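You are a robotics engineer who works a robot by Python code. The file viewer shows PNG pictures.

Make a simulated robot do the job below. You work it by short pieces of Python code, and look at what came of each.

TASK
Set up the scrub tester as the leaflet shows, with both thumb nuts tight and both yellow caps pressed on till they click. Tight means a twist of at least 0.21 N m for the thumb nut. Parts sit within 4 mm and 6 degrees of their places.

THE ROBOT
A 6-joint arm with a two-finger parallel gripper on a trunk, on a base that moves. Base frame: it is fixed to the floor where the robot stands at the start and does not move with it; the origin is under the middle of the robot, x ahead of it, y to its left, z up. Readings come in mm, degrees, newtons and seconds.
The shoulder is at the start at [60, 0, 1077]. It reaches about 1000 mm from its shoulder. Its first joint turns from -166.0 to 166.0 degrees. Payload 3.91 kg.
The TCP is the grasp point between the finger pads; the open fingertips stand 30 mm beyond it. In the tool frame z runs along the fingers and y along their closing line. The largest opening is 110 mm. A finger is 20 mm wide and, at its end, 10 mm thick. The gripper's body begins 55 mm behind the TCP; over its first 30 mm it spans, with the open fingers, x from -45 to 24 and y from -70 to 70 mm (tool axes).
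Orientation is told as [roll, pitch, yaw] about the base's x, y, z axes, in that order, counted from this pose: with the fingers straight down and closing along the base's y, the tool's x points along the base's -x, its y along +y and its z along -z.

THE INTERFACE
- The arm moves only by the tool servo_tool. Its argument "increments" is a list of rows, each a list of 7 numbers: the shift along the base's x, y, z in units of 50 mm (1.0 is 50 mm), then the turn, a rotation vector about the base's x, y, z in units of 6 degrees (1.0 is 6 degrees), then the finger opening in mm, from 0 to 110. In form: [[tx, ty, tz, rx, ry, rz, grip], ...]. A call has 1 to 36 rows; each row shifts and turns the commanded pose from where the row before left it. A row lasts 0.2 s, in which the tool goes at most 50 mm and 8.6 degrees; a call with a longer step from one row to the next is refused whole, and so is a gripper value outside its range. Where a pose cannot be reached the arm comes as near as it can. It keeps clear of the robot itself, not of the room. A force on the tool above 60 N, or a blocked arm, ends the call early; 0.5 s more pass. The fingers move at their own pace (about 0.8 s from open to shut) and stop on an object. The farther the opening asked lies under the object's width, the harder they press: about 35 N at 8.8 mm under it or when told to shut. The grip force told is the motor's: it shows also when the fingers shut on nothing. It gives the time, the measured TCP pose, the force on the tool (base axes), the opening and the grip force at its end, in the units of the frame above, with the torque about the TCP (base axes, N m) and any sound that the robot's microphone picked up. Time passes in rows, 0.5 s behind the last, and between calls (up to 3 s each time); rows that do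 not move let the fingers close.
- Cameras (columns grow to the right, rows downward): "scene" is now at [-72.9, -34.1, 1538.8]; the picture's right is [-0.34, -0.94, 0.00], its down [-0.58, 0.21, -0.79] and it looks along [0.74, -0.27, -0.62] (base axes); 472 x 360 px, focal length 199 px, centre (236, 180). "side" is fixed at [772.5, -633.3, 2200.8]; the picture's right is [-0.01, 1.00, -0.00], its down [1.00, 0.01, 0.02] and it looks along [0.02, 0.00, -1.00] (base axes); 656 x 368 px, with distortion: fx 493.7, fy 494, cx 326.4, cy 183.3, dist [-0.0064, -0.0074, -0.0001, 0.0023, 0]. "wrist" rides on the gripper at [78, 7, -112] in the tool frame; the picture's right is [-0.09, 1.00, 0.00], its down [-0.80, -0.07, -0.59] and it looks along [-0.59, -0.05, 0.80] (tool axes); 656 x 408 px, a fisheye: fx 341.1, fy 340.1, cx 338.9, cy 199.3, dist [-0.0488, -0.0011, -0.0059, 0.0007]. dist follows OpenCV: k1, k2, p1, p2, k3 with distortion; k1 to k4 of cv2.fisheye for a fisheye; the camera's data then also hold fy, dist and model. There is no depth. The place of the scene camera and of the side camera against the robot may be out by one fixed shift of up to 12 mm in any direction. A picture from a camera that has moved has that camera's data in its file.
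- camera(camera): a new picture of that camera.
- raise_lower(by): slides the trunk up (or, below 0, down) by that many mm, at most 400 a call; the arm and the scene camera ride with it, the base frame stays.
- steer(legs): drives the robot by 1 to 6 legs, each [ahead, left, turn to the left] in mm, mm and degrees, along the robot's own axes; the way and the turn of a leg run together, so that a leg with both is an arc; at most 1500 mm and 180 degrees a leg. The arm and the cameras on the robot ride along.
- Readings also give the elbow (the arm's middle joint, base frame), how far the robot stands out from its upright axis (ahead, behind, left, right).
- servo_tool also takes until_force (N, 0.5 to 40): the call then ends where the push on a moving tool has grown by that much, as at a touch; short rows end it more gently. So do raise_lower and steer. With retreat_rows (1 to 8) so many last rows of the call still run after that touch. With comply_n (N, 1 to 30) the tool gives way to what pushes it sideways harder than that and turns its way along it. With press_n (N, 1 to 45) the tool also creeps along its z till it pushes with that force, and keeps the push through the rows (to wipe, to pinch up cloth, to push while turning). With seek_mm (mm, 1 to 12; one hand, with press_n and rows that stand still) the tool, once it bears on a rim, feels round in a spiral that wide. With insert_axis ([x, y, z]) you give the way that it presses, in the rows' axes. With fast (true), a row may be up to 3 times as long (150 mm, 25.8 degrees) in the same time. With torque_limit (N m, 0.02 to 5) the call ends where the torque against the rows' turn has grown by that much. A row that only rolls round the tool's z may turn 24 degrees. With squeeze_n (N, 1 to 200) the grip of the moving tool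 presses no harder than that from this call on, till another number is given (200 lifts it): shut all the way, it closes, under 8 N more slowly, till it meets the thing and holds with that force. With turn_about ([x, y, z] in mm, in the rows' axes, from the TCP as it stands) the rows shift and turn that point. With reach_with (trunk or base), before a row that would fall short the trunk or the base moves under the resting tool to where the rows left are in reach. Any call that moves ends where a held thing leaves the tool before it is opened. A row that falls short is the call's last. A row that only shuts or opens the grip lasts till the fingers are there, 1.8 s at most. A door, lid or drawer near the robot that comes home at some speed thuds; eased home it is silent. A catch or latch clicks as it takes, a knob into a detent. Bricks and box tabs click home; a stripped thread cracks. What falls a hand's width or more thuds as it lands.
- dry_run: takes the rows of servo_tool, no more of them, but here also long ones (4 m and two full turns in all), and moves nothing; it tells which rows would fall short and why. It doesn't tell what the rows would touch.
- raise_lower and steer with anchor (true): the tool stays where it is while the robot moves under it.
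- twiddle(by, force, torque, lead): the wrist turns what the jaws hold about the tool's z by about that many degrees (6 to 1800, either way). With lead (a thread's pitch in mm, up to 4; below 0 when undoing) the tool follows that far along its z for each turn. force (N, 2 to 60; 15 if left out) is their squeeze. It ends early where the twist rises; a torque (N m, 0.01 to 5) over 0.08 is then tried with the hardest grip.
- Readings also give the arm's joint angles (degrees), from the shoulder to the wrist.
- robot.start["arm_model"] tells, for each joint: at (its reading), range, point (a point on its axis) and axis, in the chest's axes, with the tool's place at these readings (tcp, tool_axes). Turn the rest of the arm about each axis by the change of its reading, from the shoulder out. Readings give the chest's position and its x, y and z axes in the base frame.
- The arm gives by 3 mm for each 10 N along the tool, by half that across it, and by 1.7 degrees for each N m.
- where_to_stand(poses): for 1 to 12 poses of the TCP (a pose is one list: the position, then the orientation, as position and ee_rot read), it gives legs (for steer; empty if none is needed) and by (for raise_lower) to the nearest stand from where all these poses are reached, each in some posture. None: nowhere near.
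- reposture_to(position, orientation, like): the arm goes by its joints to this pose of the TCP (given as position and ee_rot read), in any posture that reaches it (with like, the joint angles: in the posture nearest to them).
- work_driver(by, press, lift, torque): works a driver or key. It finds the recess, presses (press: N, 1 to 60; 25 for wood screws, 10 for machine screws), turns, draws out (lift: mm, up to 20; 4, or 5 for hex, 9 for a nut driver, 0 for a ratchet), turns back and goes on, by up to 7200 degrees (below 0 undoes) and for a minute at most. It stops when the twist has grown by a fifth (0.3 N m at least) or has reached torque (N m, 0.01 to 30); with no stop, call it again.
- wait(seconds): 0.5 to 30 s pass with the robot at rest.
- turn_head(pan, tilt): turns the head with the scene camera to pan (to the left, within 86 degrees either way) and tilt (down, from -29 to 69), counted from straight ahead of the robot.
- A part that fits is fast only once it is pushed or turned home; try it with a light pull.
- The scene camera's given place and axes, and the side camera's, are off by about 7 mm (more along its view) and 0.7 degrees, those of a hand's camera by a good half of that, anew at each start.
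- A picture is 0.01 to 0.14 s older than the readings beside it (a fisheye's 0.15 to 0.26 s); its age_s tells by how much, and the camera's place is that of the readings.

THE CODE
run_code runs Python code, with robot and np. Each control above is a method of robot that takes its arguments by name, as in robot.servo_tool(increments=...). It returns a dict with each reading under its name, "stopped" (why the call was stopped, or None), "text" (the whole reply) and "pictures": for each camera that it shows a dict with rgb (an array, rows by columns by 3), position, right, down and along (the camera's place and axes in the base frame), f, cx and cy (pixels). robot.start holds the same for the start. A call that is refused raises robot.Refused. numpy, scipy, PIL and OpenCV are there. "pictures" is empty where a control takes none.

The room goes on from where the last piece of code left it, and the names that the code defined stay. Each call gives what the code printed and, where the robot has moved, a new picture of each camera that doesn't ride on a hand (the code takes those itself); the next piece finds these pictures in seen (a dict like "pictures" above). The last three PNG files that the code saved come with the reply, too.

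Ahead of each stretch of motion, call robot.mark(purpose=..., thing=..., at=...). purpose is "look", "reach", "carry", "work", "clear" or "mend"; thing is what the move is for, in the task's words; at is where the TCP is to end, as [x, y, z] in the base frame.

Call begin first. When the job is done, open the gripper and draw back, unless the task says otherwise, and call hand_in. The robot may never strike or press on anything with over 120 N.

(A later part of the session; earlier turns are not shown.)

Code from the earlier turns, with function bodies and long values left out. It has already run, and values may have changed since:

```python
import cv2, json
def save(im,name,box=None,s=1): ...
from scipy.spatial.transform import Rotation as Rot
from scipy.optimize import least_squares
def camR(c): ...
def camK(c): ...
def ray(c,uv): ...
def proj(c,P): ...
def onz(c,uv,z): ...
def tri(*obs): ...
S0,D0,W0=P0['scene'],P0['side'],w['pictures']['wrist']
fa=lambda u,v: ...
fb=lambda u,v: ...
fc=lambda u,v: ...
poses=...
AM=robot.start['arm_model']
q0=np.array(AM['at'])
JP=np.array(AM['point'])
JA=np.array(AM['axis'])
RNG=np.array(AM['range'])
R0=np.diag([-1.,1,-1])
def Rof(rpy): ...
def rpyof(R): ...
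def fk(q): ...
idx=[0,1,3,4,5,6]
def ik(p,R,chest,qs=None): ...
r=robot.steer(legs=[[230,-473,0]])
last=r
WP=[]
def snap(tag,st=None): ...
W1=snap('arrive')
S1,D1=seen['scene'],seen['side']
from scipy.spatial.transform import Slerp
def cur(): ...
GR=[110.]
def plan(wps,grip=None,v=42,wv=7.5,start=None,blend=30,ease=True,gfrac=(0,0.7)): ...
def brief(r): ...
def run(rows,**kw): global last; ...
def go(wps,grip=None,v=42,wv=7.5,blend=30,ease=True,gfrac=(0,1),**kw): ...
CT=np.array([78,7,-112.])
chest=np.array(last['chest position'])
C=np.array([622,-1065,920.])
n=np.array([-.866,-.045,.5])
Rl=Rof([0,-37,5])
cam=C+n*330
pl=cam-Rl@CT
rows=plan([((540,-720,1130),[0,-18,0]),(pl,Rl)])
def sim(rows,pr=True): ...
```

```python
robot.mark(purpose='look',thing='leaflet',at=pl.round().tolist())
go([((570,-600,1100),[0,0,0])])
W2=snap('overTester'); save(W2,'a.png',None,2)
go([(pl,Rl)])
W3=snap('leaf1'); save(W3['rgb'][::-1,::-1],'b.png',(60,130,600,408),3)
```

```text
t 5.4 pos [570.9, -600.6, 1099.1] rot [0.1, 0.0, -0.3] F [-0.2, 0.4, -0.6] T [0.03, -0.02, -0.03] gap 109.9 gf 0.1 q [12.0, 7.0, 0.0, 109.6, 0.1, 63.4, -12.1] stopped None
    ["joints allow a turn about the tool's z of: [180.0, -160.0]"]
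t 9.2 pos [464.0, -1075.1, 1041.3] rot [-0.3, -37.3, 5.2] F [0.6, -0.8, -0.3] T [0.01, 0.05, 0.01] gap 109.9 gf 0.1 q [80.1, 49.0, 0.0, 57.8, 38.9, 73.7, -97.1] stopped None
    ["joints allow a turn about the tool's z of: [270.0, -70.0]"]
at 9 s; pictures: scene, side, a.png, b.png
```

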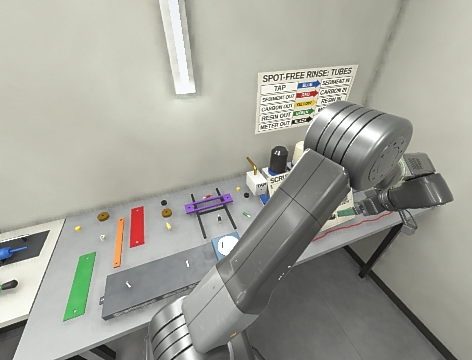

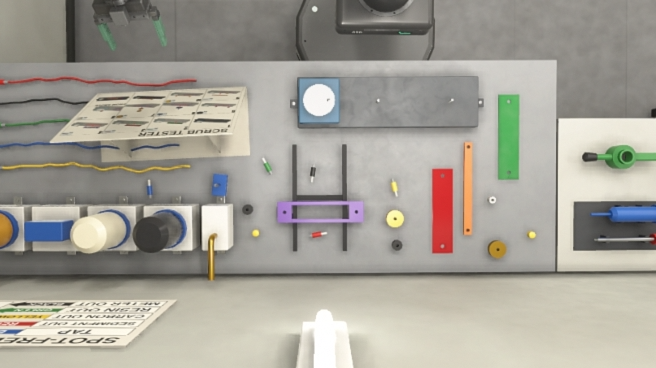

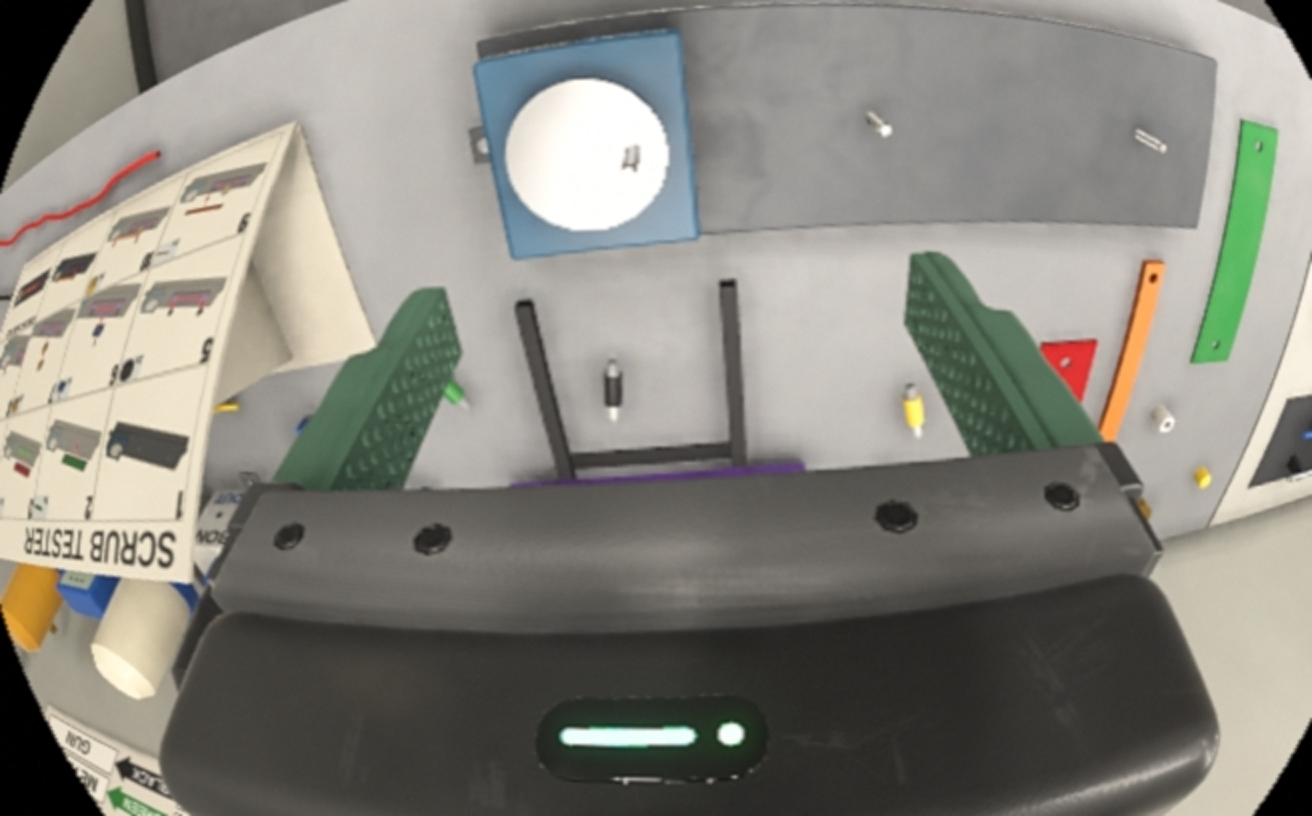

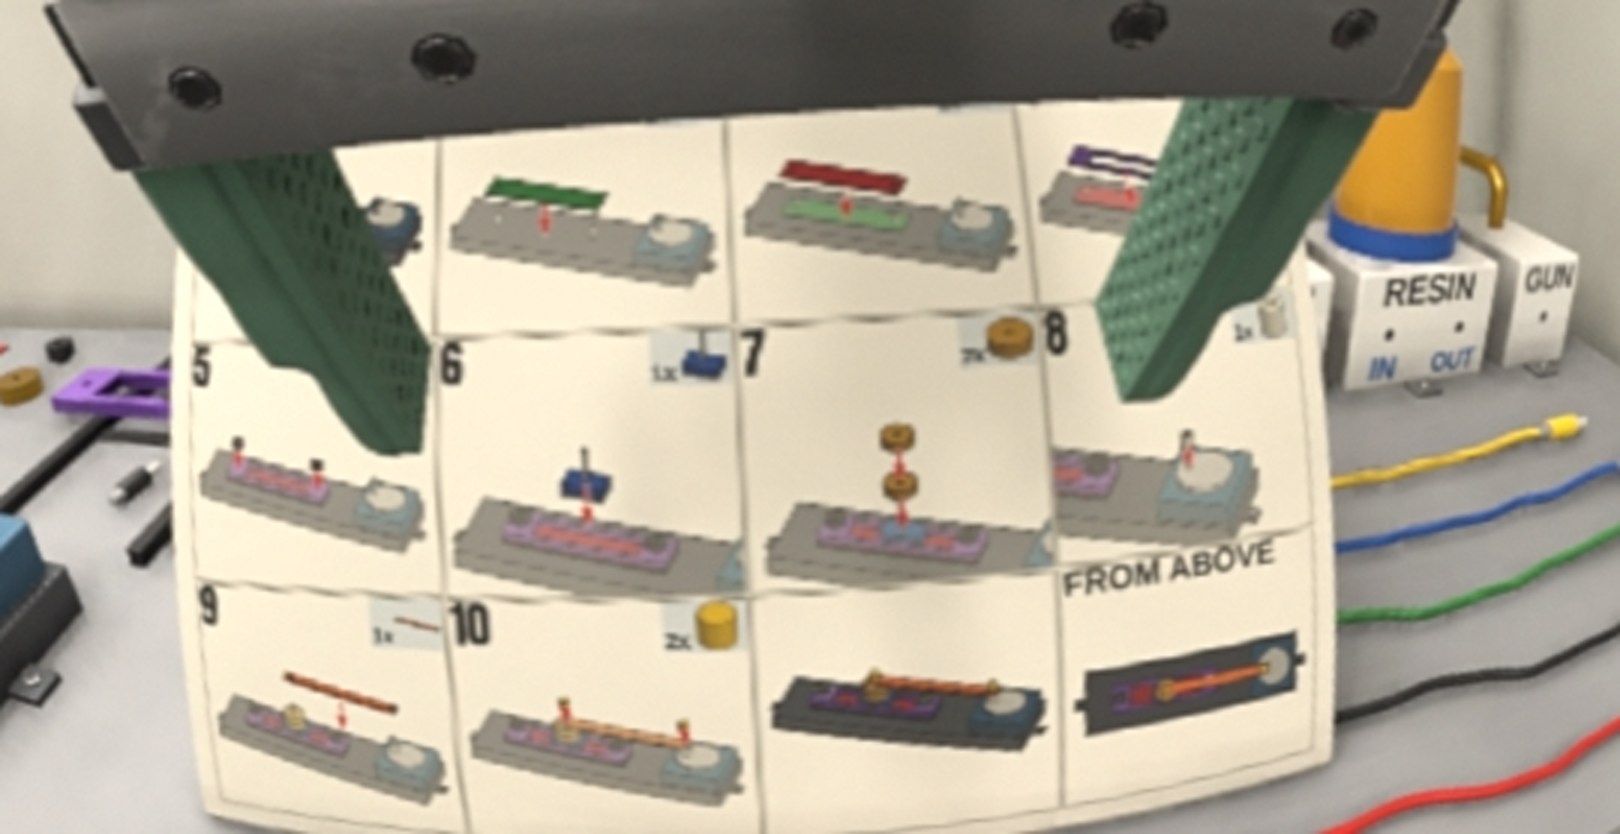

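```python
S2,D2=seen['scene'],seen['side']
def avg(camn,n=8):
    cs=[robot.camera(camera=camn)['pictures'][camn] for _ in range(n)]
    c=dict(cs[0]); c['rgb']=np.mean([x['rgb'].astype(float) for x in cs],0); 
    return c,cs
W3a,cs=avg('wrist',10)
print([ (c['position'].tolist(),c['age_s']) for c in cs], np.abs(cs[0]['rgb'].astype(float)-cs[1]['rgb']).mean())
DA,cs=avg('side',12)
SA,cs=avg('scene',8)
im=W3a['rgb'][::-1,::-1]
def sharp(im,a=1.0,s=1.0): 
    im=im.astype(np.float32); return np.clip(im+a*(im-cv2.GaussianBlur(im,(0,0),s)),0,255)
save(sharp(im),'a.png',(110,230,310,408),7)
save(sharp(im),'b.png',(300,220,510,400),7)
save(sharp(im),'c.png',(170,155,460,240),5)
```

```text
[([333.1, -1080.5, 1084.8], 0.231), ([333.1, -1080.5, 1084.8], 0.231), ([333.1, -1080.5, 1084.8], 0.231), ([333.1, -1080.5, 1084.8], 0.231), ([333.1, -1080.5, 1084.8], 0.231), ([333.1, -1080.5, 1084.8], 0.231), ([333.1, -1080.5, 1084.8], 0.231), ([333.1, -1080.5, 1084.8], 0.231), ([333.1, -1080.5, 1084.8], 0.231), ([333.1, -1080.5, 1084.8], 0.231)] 6.184319205324406
at 9 s; pictures: a.png, b.png, c.png
```

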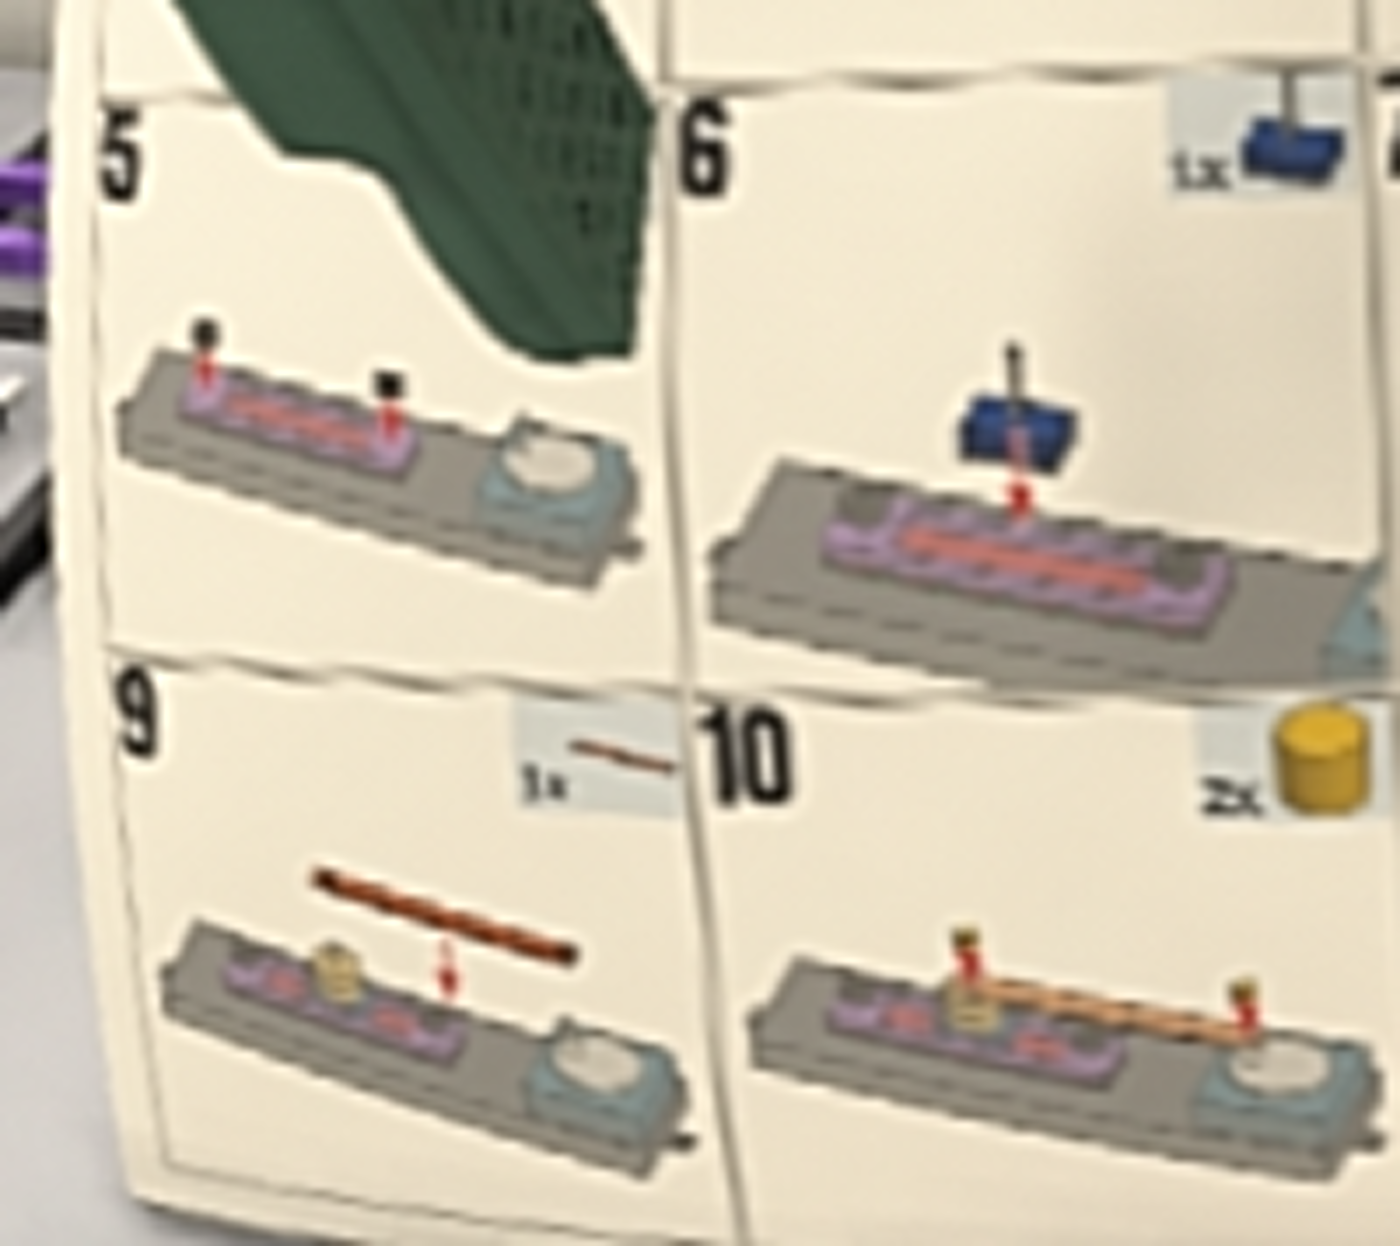

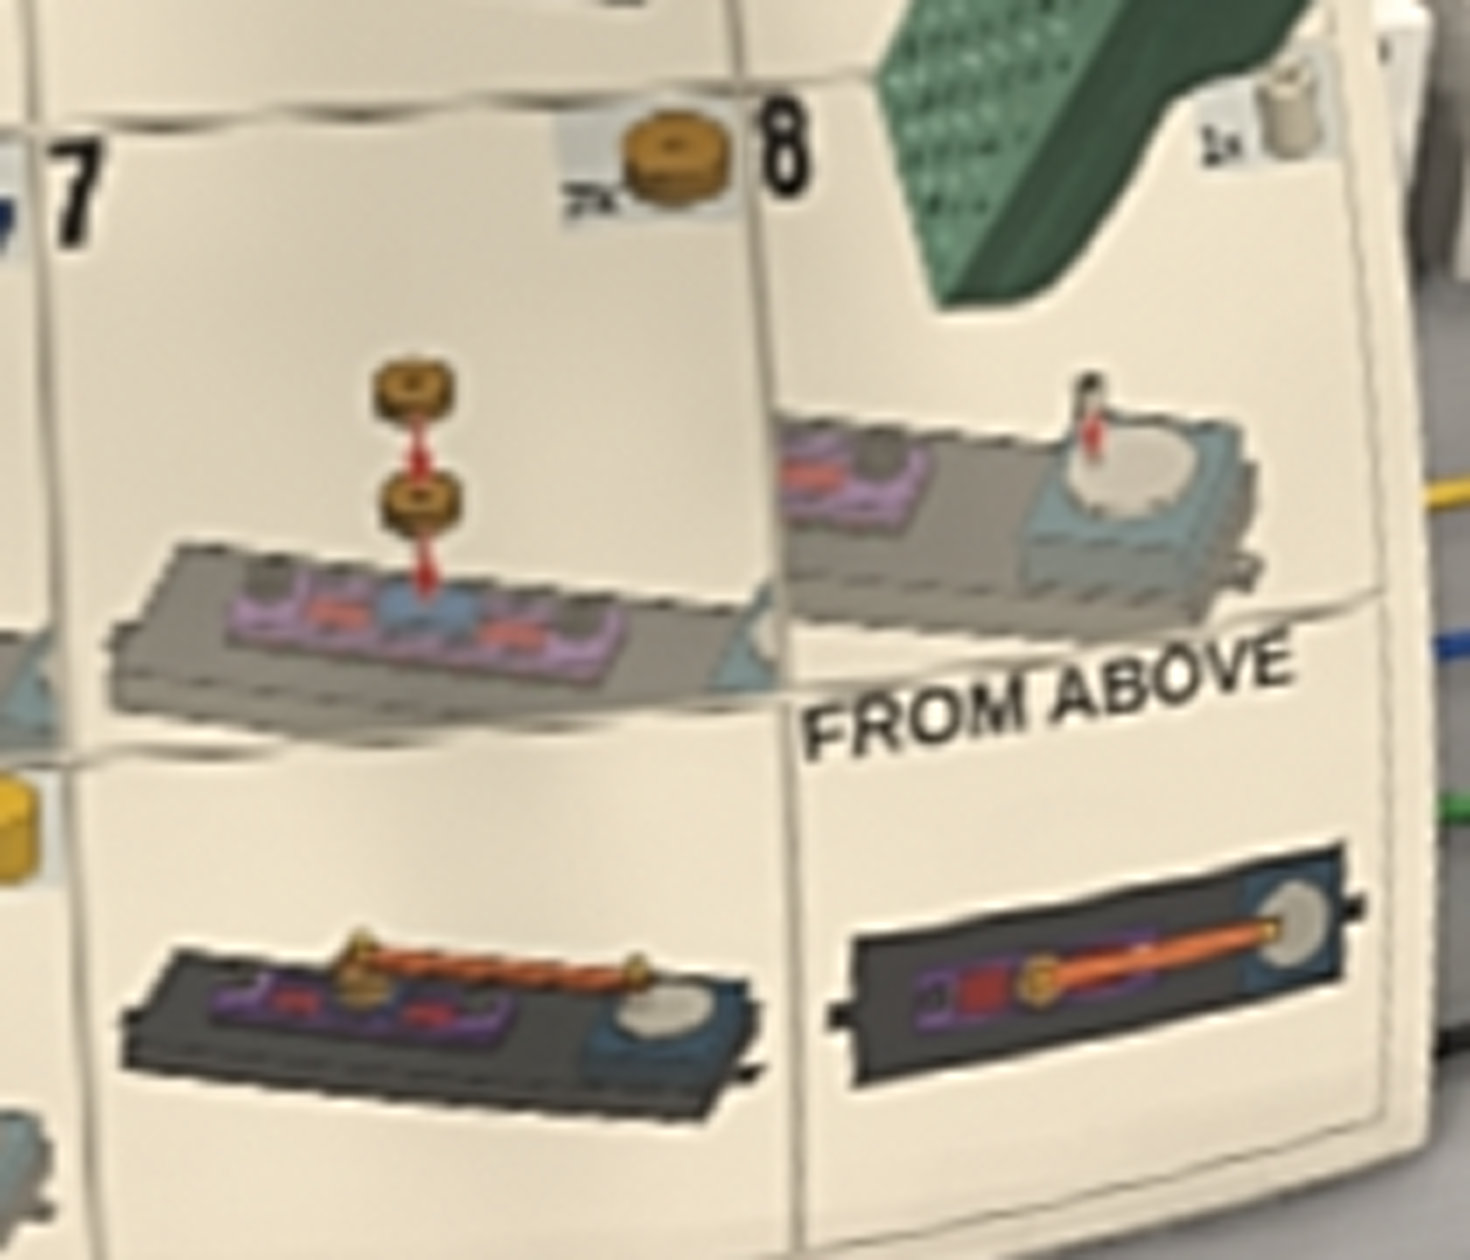

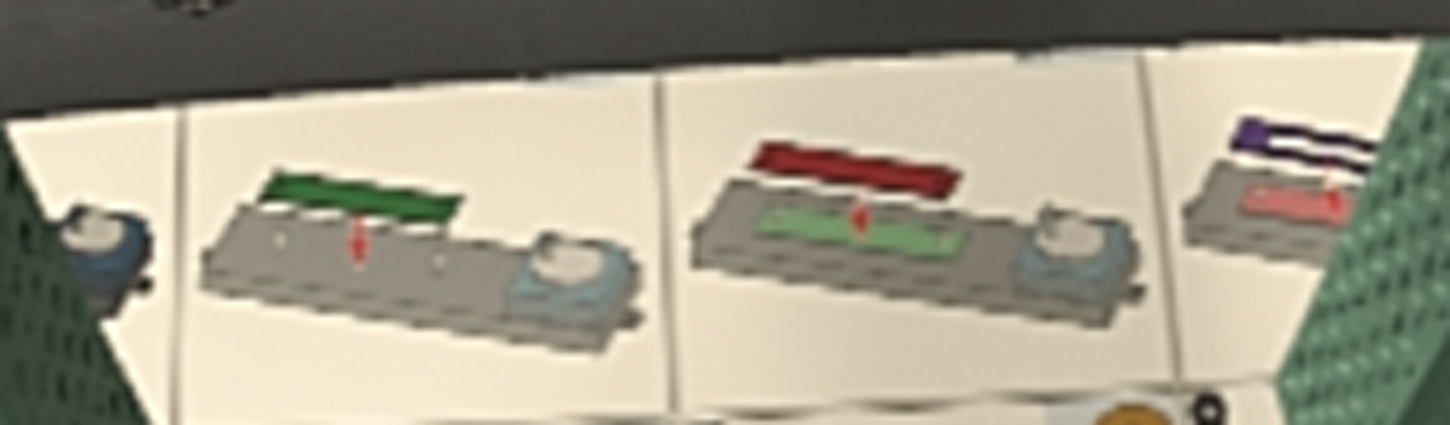

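```python
np.set_printoptions(precision=3,suppress=True,linewidth=170)
W0['tcp']=np.array(robot.start['position']);W0['rot']=np.array(robot.start['ee_rot'])
for c in [W0,W1,W2,W3]:
    R=Rof(c['rot']); print(c['position'],c['tcp'],c['rot'],'off',R.T@(c['position']-c['tcp']),'Rct',Rot.from_matrix(R.T@camR(c)).as_euler('xyz',degrees=True), c['along'],c['right'])
for c in [S0,S1,S2,SA]: print(c['position'],c['along'],c['right'])
print(last['text'])
save(sharp(DA['rgb']),'a.png',(280,60,560,275),5)
save(sharp(SA['rgb']),'b.png',(50,175,270,325),6)
```

```text
[ 409.8  144.2 1230.1] [ 487.2  137.6 1116.3] [0.1 0.  0. ] off [  77.4      6.799 -113.788] Rct [-36.489  -0.17   95.084] [ 0.592 -0.054 -0.804] [ 0.089  0.996 -0.001]
[ 638.9 -329.1 1230.8] [ 716.7 -337.  1117.8] [-0.1  0.2 -0.3] off [  78.234    7.296 -112.741] Rct [-36.582   0.036  95.033] [ 0.591 -0.056 -0.805] [ 0.093  0.996 -0.001]
[ 492.7 -593.4 1211.8] [ 570.9 -600.6 1099.1] [ 0.1  0.  -0.3] off [  78.237    6.987 -112.688] Rct [-36.512  -0.083  95.007] [ 0.592 -0.055 -0.804] [0.092 0.996 0.   ]
[  333.1 -1080.5  1084.8] [  464.  -1075.1  1041.3] [ -0.3 -37.3   5.2] off [  77.728    5.89  -113.929] Rct [-36.48    0.034  95.045] [ 0.959  0.031 -0.281] [-0.018  0.999  0.05 ]
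[ -72.9  -34.1 1538.8] [ 0.738 -0.269 -0.619] [-0.341 -0.94   0.001]
[ 156.2 -505.4 1538.8] [ 0.737 -0.273 -0.619] [-0.347 -0.938  0.001]
[ 154.9 -510.  1538.6] [ 0.737 -0.271 -0.619] [-0.347 -0.938 -0.002]
[ 154.9 -510.  1538.6] [ 0.737 -0.271 -0.619] [-0.347 -0.938 -0.002]
time_s: 9.2
position: [464.0, -1075.1, 1041.3]
ee_rot: [-0.3, -37.3, 5.2]
contact_force: [0.6, -0.8, -0.3]
ft_torque: [0.01, 0.05, 0.01]
finger_gap: 109.9
finger_force: 0.1
joint angles: [80.1, 49.0, 0.0, 57.8, 38.9, 73.7, -97.1]
elbow: [336.3, -761.4, 1397.0]
joints allow a turn about the tool's z of: [270.0, -70.0]
trunk travel left (down, up): [-492.0, 48.0]
robot x, y, heading: [230.1, -470.7, -0.4]
stands out: [280.0, 280.0, 280.0, 675.0]
chest position: [229.0, -474.6, 1077.5]
chest axes: [[1.0, -0.0059, 0.0001], [0.0059, 1.0, 0.0022], [-0.0001, -0.0022, 1.0]]
head pan, tilt: [-20.0, 38.2]
at 9 s; pictures: a.png, b.png
```

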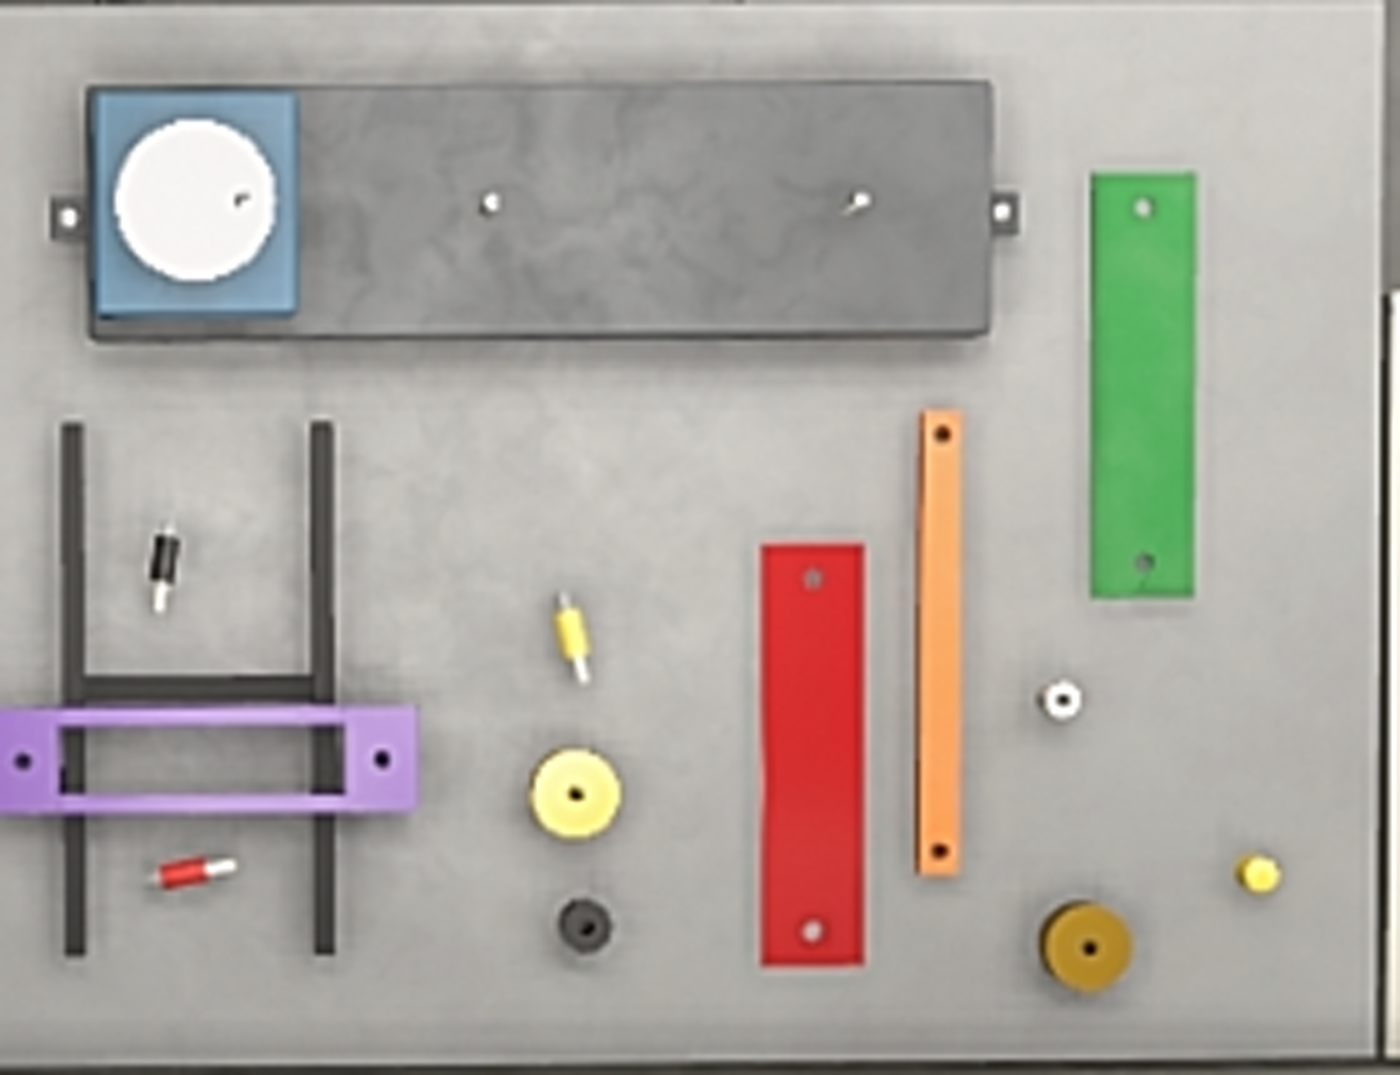

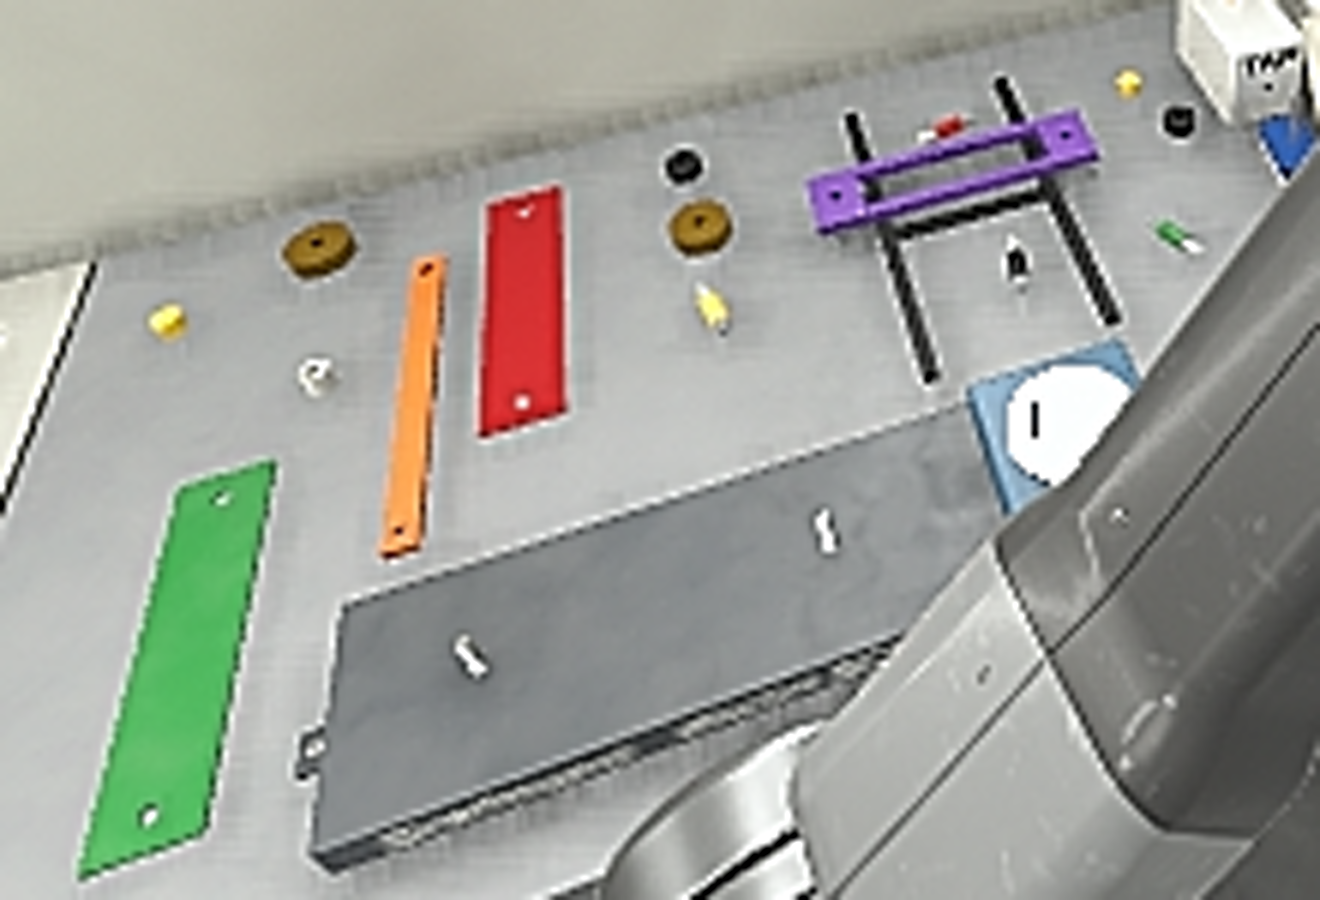

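```python
def snap(tag,n=6):
    c,_=avg('wrist',n)
    c['tag']=tag;c['tcp']=np.array(last['position'],float);c['rot']=np.array(last['ee_rot'],float);c['gap']=last['finger_gap']
    WP.append(c);return c
LOG=[(c['tcp'],c['rot'],np.array(c['position']),camR(c)) for c in (W0,W1,W2,W3)]
def mount():
    Rc=Rot.from_matrix([Rof(r).T@M for p,r,cp,M in LOG]).mean().as_matrix()
    t=np.mean([(M@Rc.T).T@(cp-p) for p,r,cp,M in LOG],0)
    return t,Rc
def toolpose(c):
    t,Rc=mount(); R=camR(c)@Rc.T; return np.array(c['position'])-R@t,R
CUR=[toolpose(W3)]
def upd(r):
    global last
    last=r; c=robot.camera(camera='wrist')['pictures']['wrist']
    LOG.append((np.array(r['position']),np.array(r['ee_rot']),np.array(c['position']),camR(c)))
    CUR[0]=toolpose(c); brief(r); print('   fine',CUR[0][0].round(2),rpyof(CUR[0][1]).round(2))
def cur(): return CUR[0][0].copy(),CUR[0][1].copy()
def run(rows,**kw):
    for i in range(0,len(rows),36):
        r=robot.servo_tool(increments=rows[i:i+36],**kw); GR[0]=rows[min(i+35,len(rows)-1)][6]
        if r['stopped']:break
    upd(r);return r
robot.mark(purpose='reach',thing='green strip',at=[636,-118,831])
go([((520,-760,1070),[0,-15,0]),((570,-400,1000),[0,0,0])],blend=100)
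W4=snap('studs'); save(W4,'a.png',None,2)
go([((615,-118,975),[0,0,0.5])],grip=76)
W5=snap('greenhover'); save(W5,'b.png',None,2)
```

```text
t 13.8 pos [571.2, -400.7, 1001.3] rot [-0.1, 0.1, 0.1] F [-0.2, 0.8, 0.3] T [-0.01, 0.01, -0.01] gap 109.9 gf 0.1 q [-27.8, 16.5, 0.0, 120.5, -0.1, 42.9, 27.5] stopped None
    ["joints allow a turn about the tool's z of: [140.0, -200.0]"]
   fine [ 570.88 -399.24 1001.06] [-0.06  0.03  0.17]
t 16.2 pos [613.9, -116.6, 975.0] rot [-0.2, 0.1, 0.1] F [-0.4, 0.4, 0.1] T [0.04, 0.02, -0.03] gap 76.1 gf 0.1 q [-55.8, 38.3, 0.0, 90.5, -0.1, 51.2, 55.4] stopped None
    ["joints allow a turn about the tool's z of: [110.0, -220.0]"]
   fine [ 613.61 -117.72  974.75] [-0.19 -0.03  0.13]
at 16 s; pictures: scene, side, a.png, b.png
```

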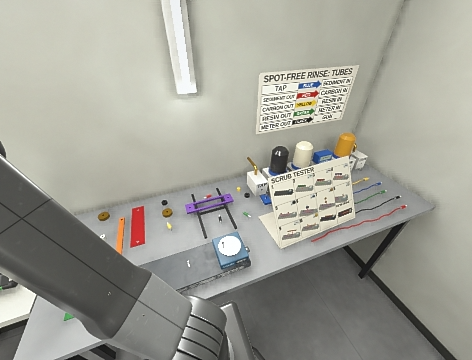

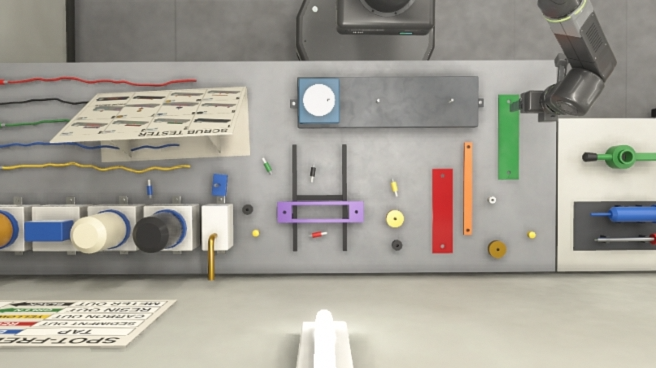

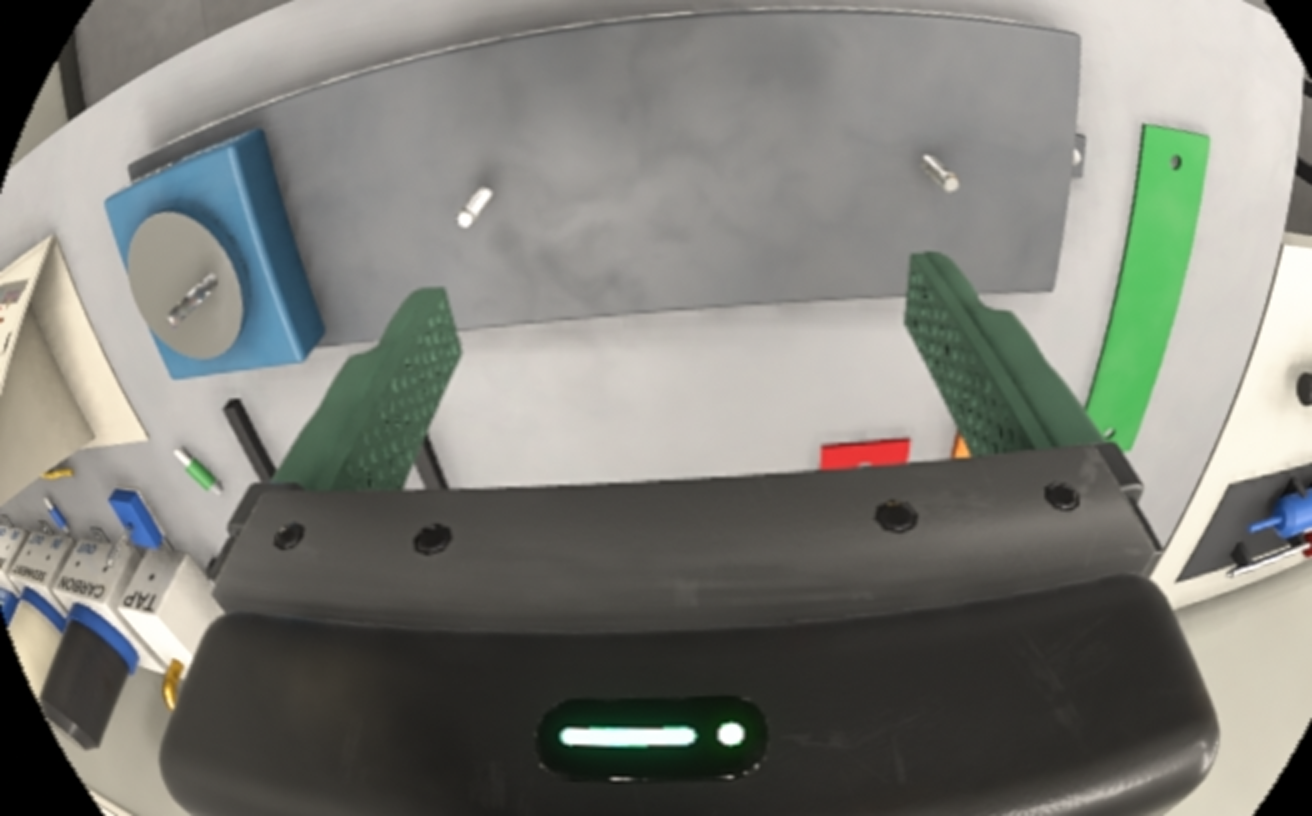

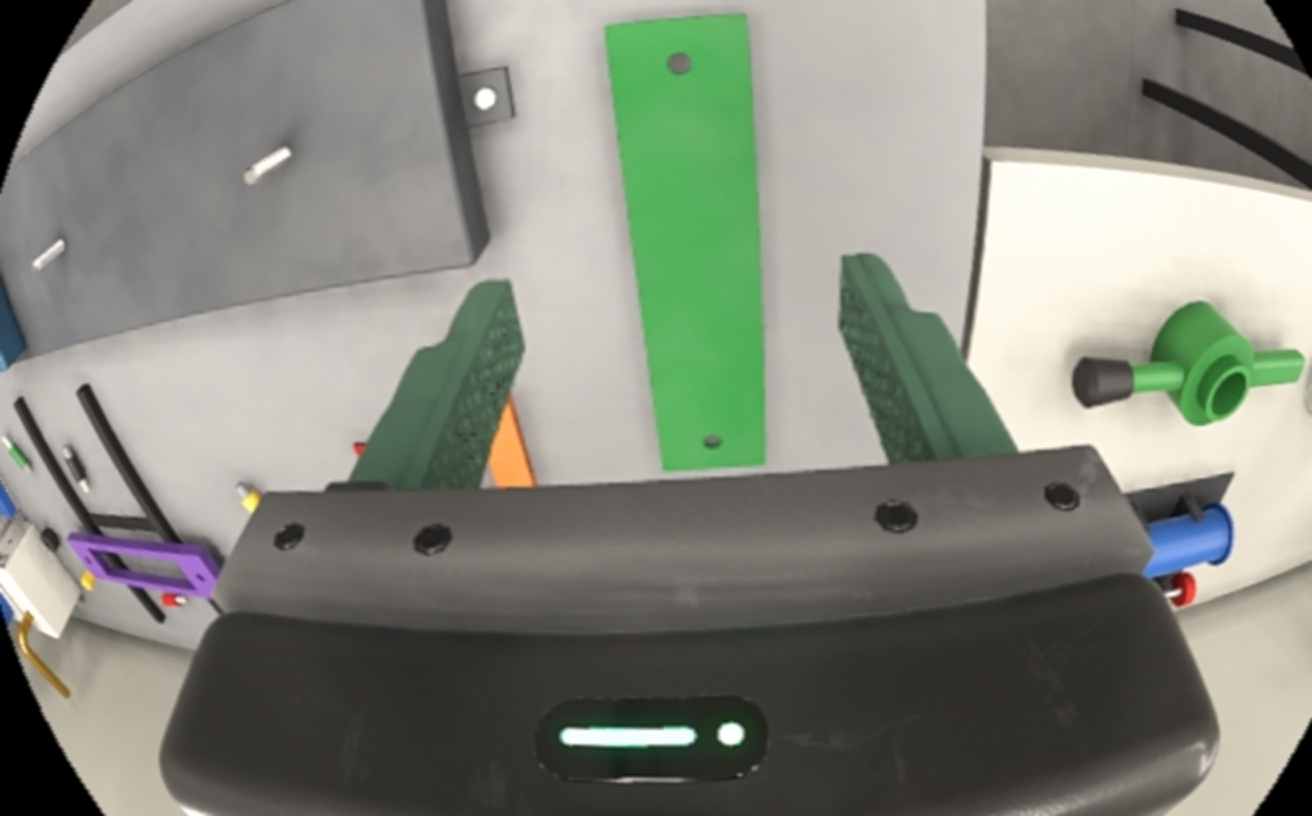

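```python
def blob(c,uv,rad,kind='hole',it=4):
    """centroid of what differs from the ring round it"""
    im=np.asarray(c['rgb'],np.float32); uv=np.array(uv,float)
    rx,ry=(rad,rad) if np.isscalar(rad) else rad
    for _ in range(it):
        g=np.linspace(-1.25,1.25,61); X,Y=np.meshgrid(g,g)
        pt=cv2.remap(im,(uv[0]+X*rx).astype(np.float32),(uv[1]+Y*ry).astype(np.float32),cv2.INTER_LINEAR)
        rr=np.hypot(X,Y); ring=(rr>.95)&(rr<1.2); bg=np.median(pt[ring],0)
        if kind=='hole':
            ch=bg-bg.mean(); a=1-((pt-pt.mean(2,keepdims=True))@ch)/(ch@ch)
        elif kind=='dark': a=1-pt.mean(2)/bg.mean()
        elif kind=='bright': a=pt.mean(2)/bg.mean()-1
        a=a*(rr<1); a=np.clip((a/a.max()-.25)/.5,0,1)
        uv=uv+[ (a*X).sum()/a.sum()*rx,(a*Y).sum()/a.sum()*ry]
    return uv
def sheet(items,name,h=12,s=10,cols=6):
    tiles=[]
    for it in items:
        c,uv,lab=it[:3]; im=np.asarray(c['rgb'],np.float32)
        g=(np.arange(2*h*s)-h*s)/s; X,Y=np.meshgrid(g,g)
        t=np.clip(cv2.remap(im,(uv[0]+X).astype(np.float32),(uv[1]+Y).astype(np.float32),cv2.INTER_CUBIC),0,255).astype(np.uint8).copy()
        cv2.drawMarker(t,(h*s,h*s),(255,0,255),cv2.MARKER_CROSS,12,1)
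        for cv_ in (it[3] if len(it)>3 else []):
            cv2.polylines(t,[np.round(((np.array(cv_)-uv)*s+h*s)*16).astype(np.int32)],False,(0,255,255),1,cv2.LINE_AA,4)
        cv2.putText(t,lab,(2,14),0,.5,(0,0,255),1); tiles.append(t)
    while len(tiles)%cols: tiles.append(np.zeros_like(tiles[0]))
    save(np.vstack([np.hstack(tiles[i:i+cols]) for i in range(0,len(tiles),cols)]),name)
CAM={'W0':W0,'W1':W1,'W2':W2,'W3':W3a,'W4':W4,'W5':W5,'D':DA}
OBS=[]
def ob(cn,pn,uv,rad=None,kind='hole',f=fc):
    uv=np.array(f(*uv))
    if rad: uv=blob(CAM[cn],uv,rad,kind)
    OBS[:]=[o for o in OBS if o[:2]!=(cn,pn)]; OBS.append((cn,pn,uv))
fd=lambda u,v:(280+(u+.5)/5-.5,60+(v+.5)/5-.5)
ob('W0','gN',(352,260),7);ob('W0','gF',(426,462),5);ob('W1','gF',(1009,172),7);ob('W2','gN',(1259,146),5);ob('W2','gF',(1216,345),5);ob('W4','gN',(1176,161),7);ob('W5','gN',(679,63),10);ob('W5','gF',(712,441),8)
ob('D','gN',(1143,207),4,f=fd);ob('D','gF',(1145,562),4,f=fd);ob('D','rN',(812,578),4,f=fd);ob('D','rF',(812,931),4,f=fd)
ob('W1','rN',(750,187),8);ob('W1','rF',(762,426),6);ob('W2','rN',(1066,362),6)
ob('W0','oN',(291,408),4,'dark');ob('W1','oN',(856,68),6,'dark');ob('W1','oF',(850,375),5,'dark');ob('W2','oN',(1153,278),3.6,'dark');ob('D','oN',(942,433),3,'dark',fd);ob('D','oF',(939,851),3,'dark',fd)
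ob('W1','wR',(573,366),6,'dark');ob('D','wR',(576,794),4,'dark',fd);ob('W1','wL',(942,428),5,'dark');ob('D','wL',(1089,948),4,'dark',fd)
ob('W1','pR',(236,385),5,'dark');ob('D','pR',(23,761),4,'dark',fd);ob('D','pL',(381,759),4,'dark',fd);ob('W5','pL',(200,577),4,'dark');ob('W5','pR',(87,555),3,'dark');ob('W0','pL',(168,546),3.5,'dark')
ob('W0','bolt',(270,282),5,'bright');ob('W5','bolt',(485,98),9,'bright');ob('D','bolt',(1002,212),3,'bright',fd)
ob('W0','sL',(167,326));ob('W0','sR',(61,354));ob('W2','sL',(1162,148));ob('W2','sR',(886,130));ob('W4','sL',(951,184));ob('W4','sR',(465,219));ob('W5','sL',(250,175));ob('W5','sR',(36,264));ob('D','sL',(862,200),f=fd);ob('D','sR',(492,202),f=fd)
sheet([(CAM[a],uv,a+' '+b) for a,b,uv in OBS],'a.png',h=9,s=10,cols=8)
sheet([(CAM[a],uv,a+' '+b) for a,b,uv in OBS if b[0]=='s'],'b.png',h=14,s=12,cols=4)
```

```text
at 16 s; pictures: a.png, b.png
```

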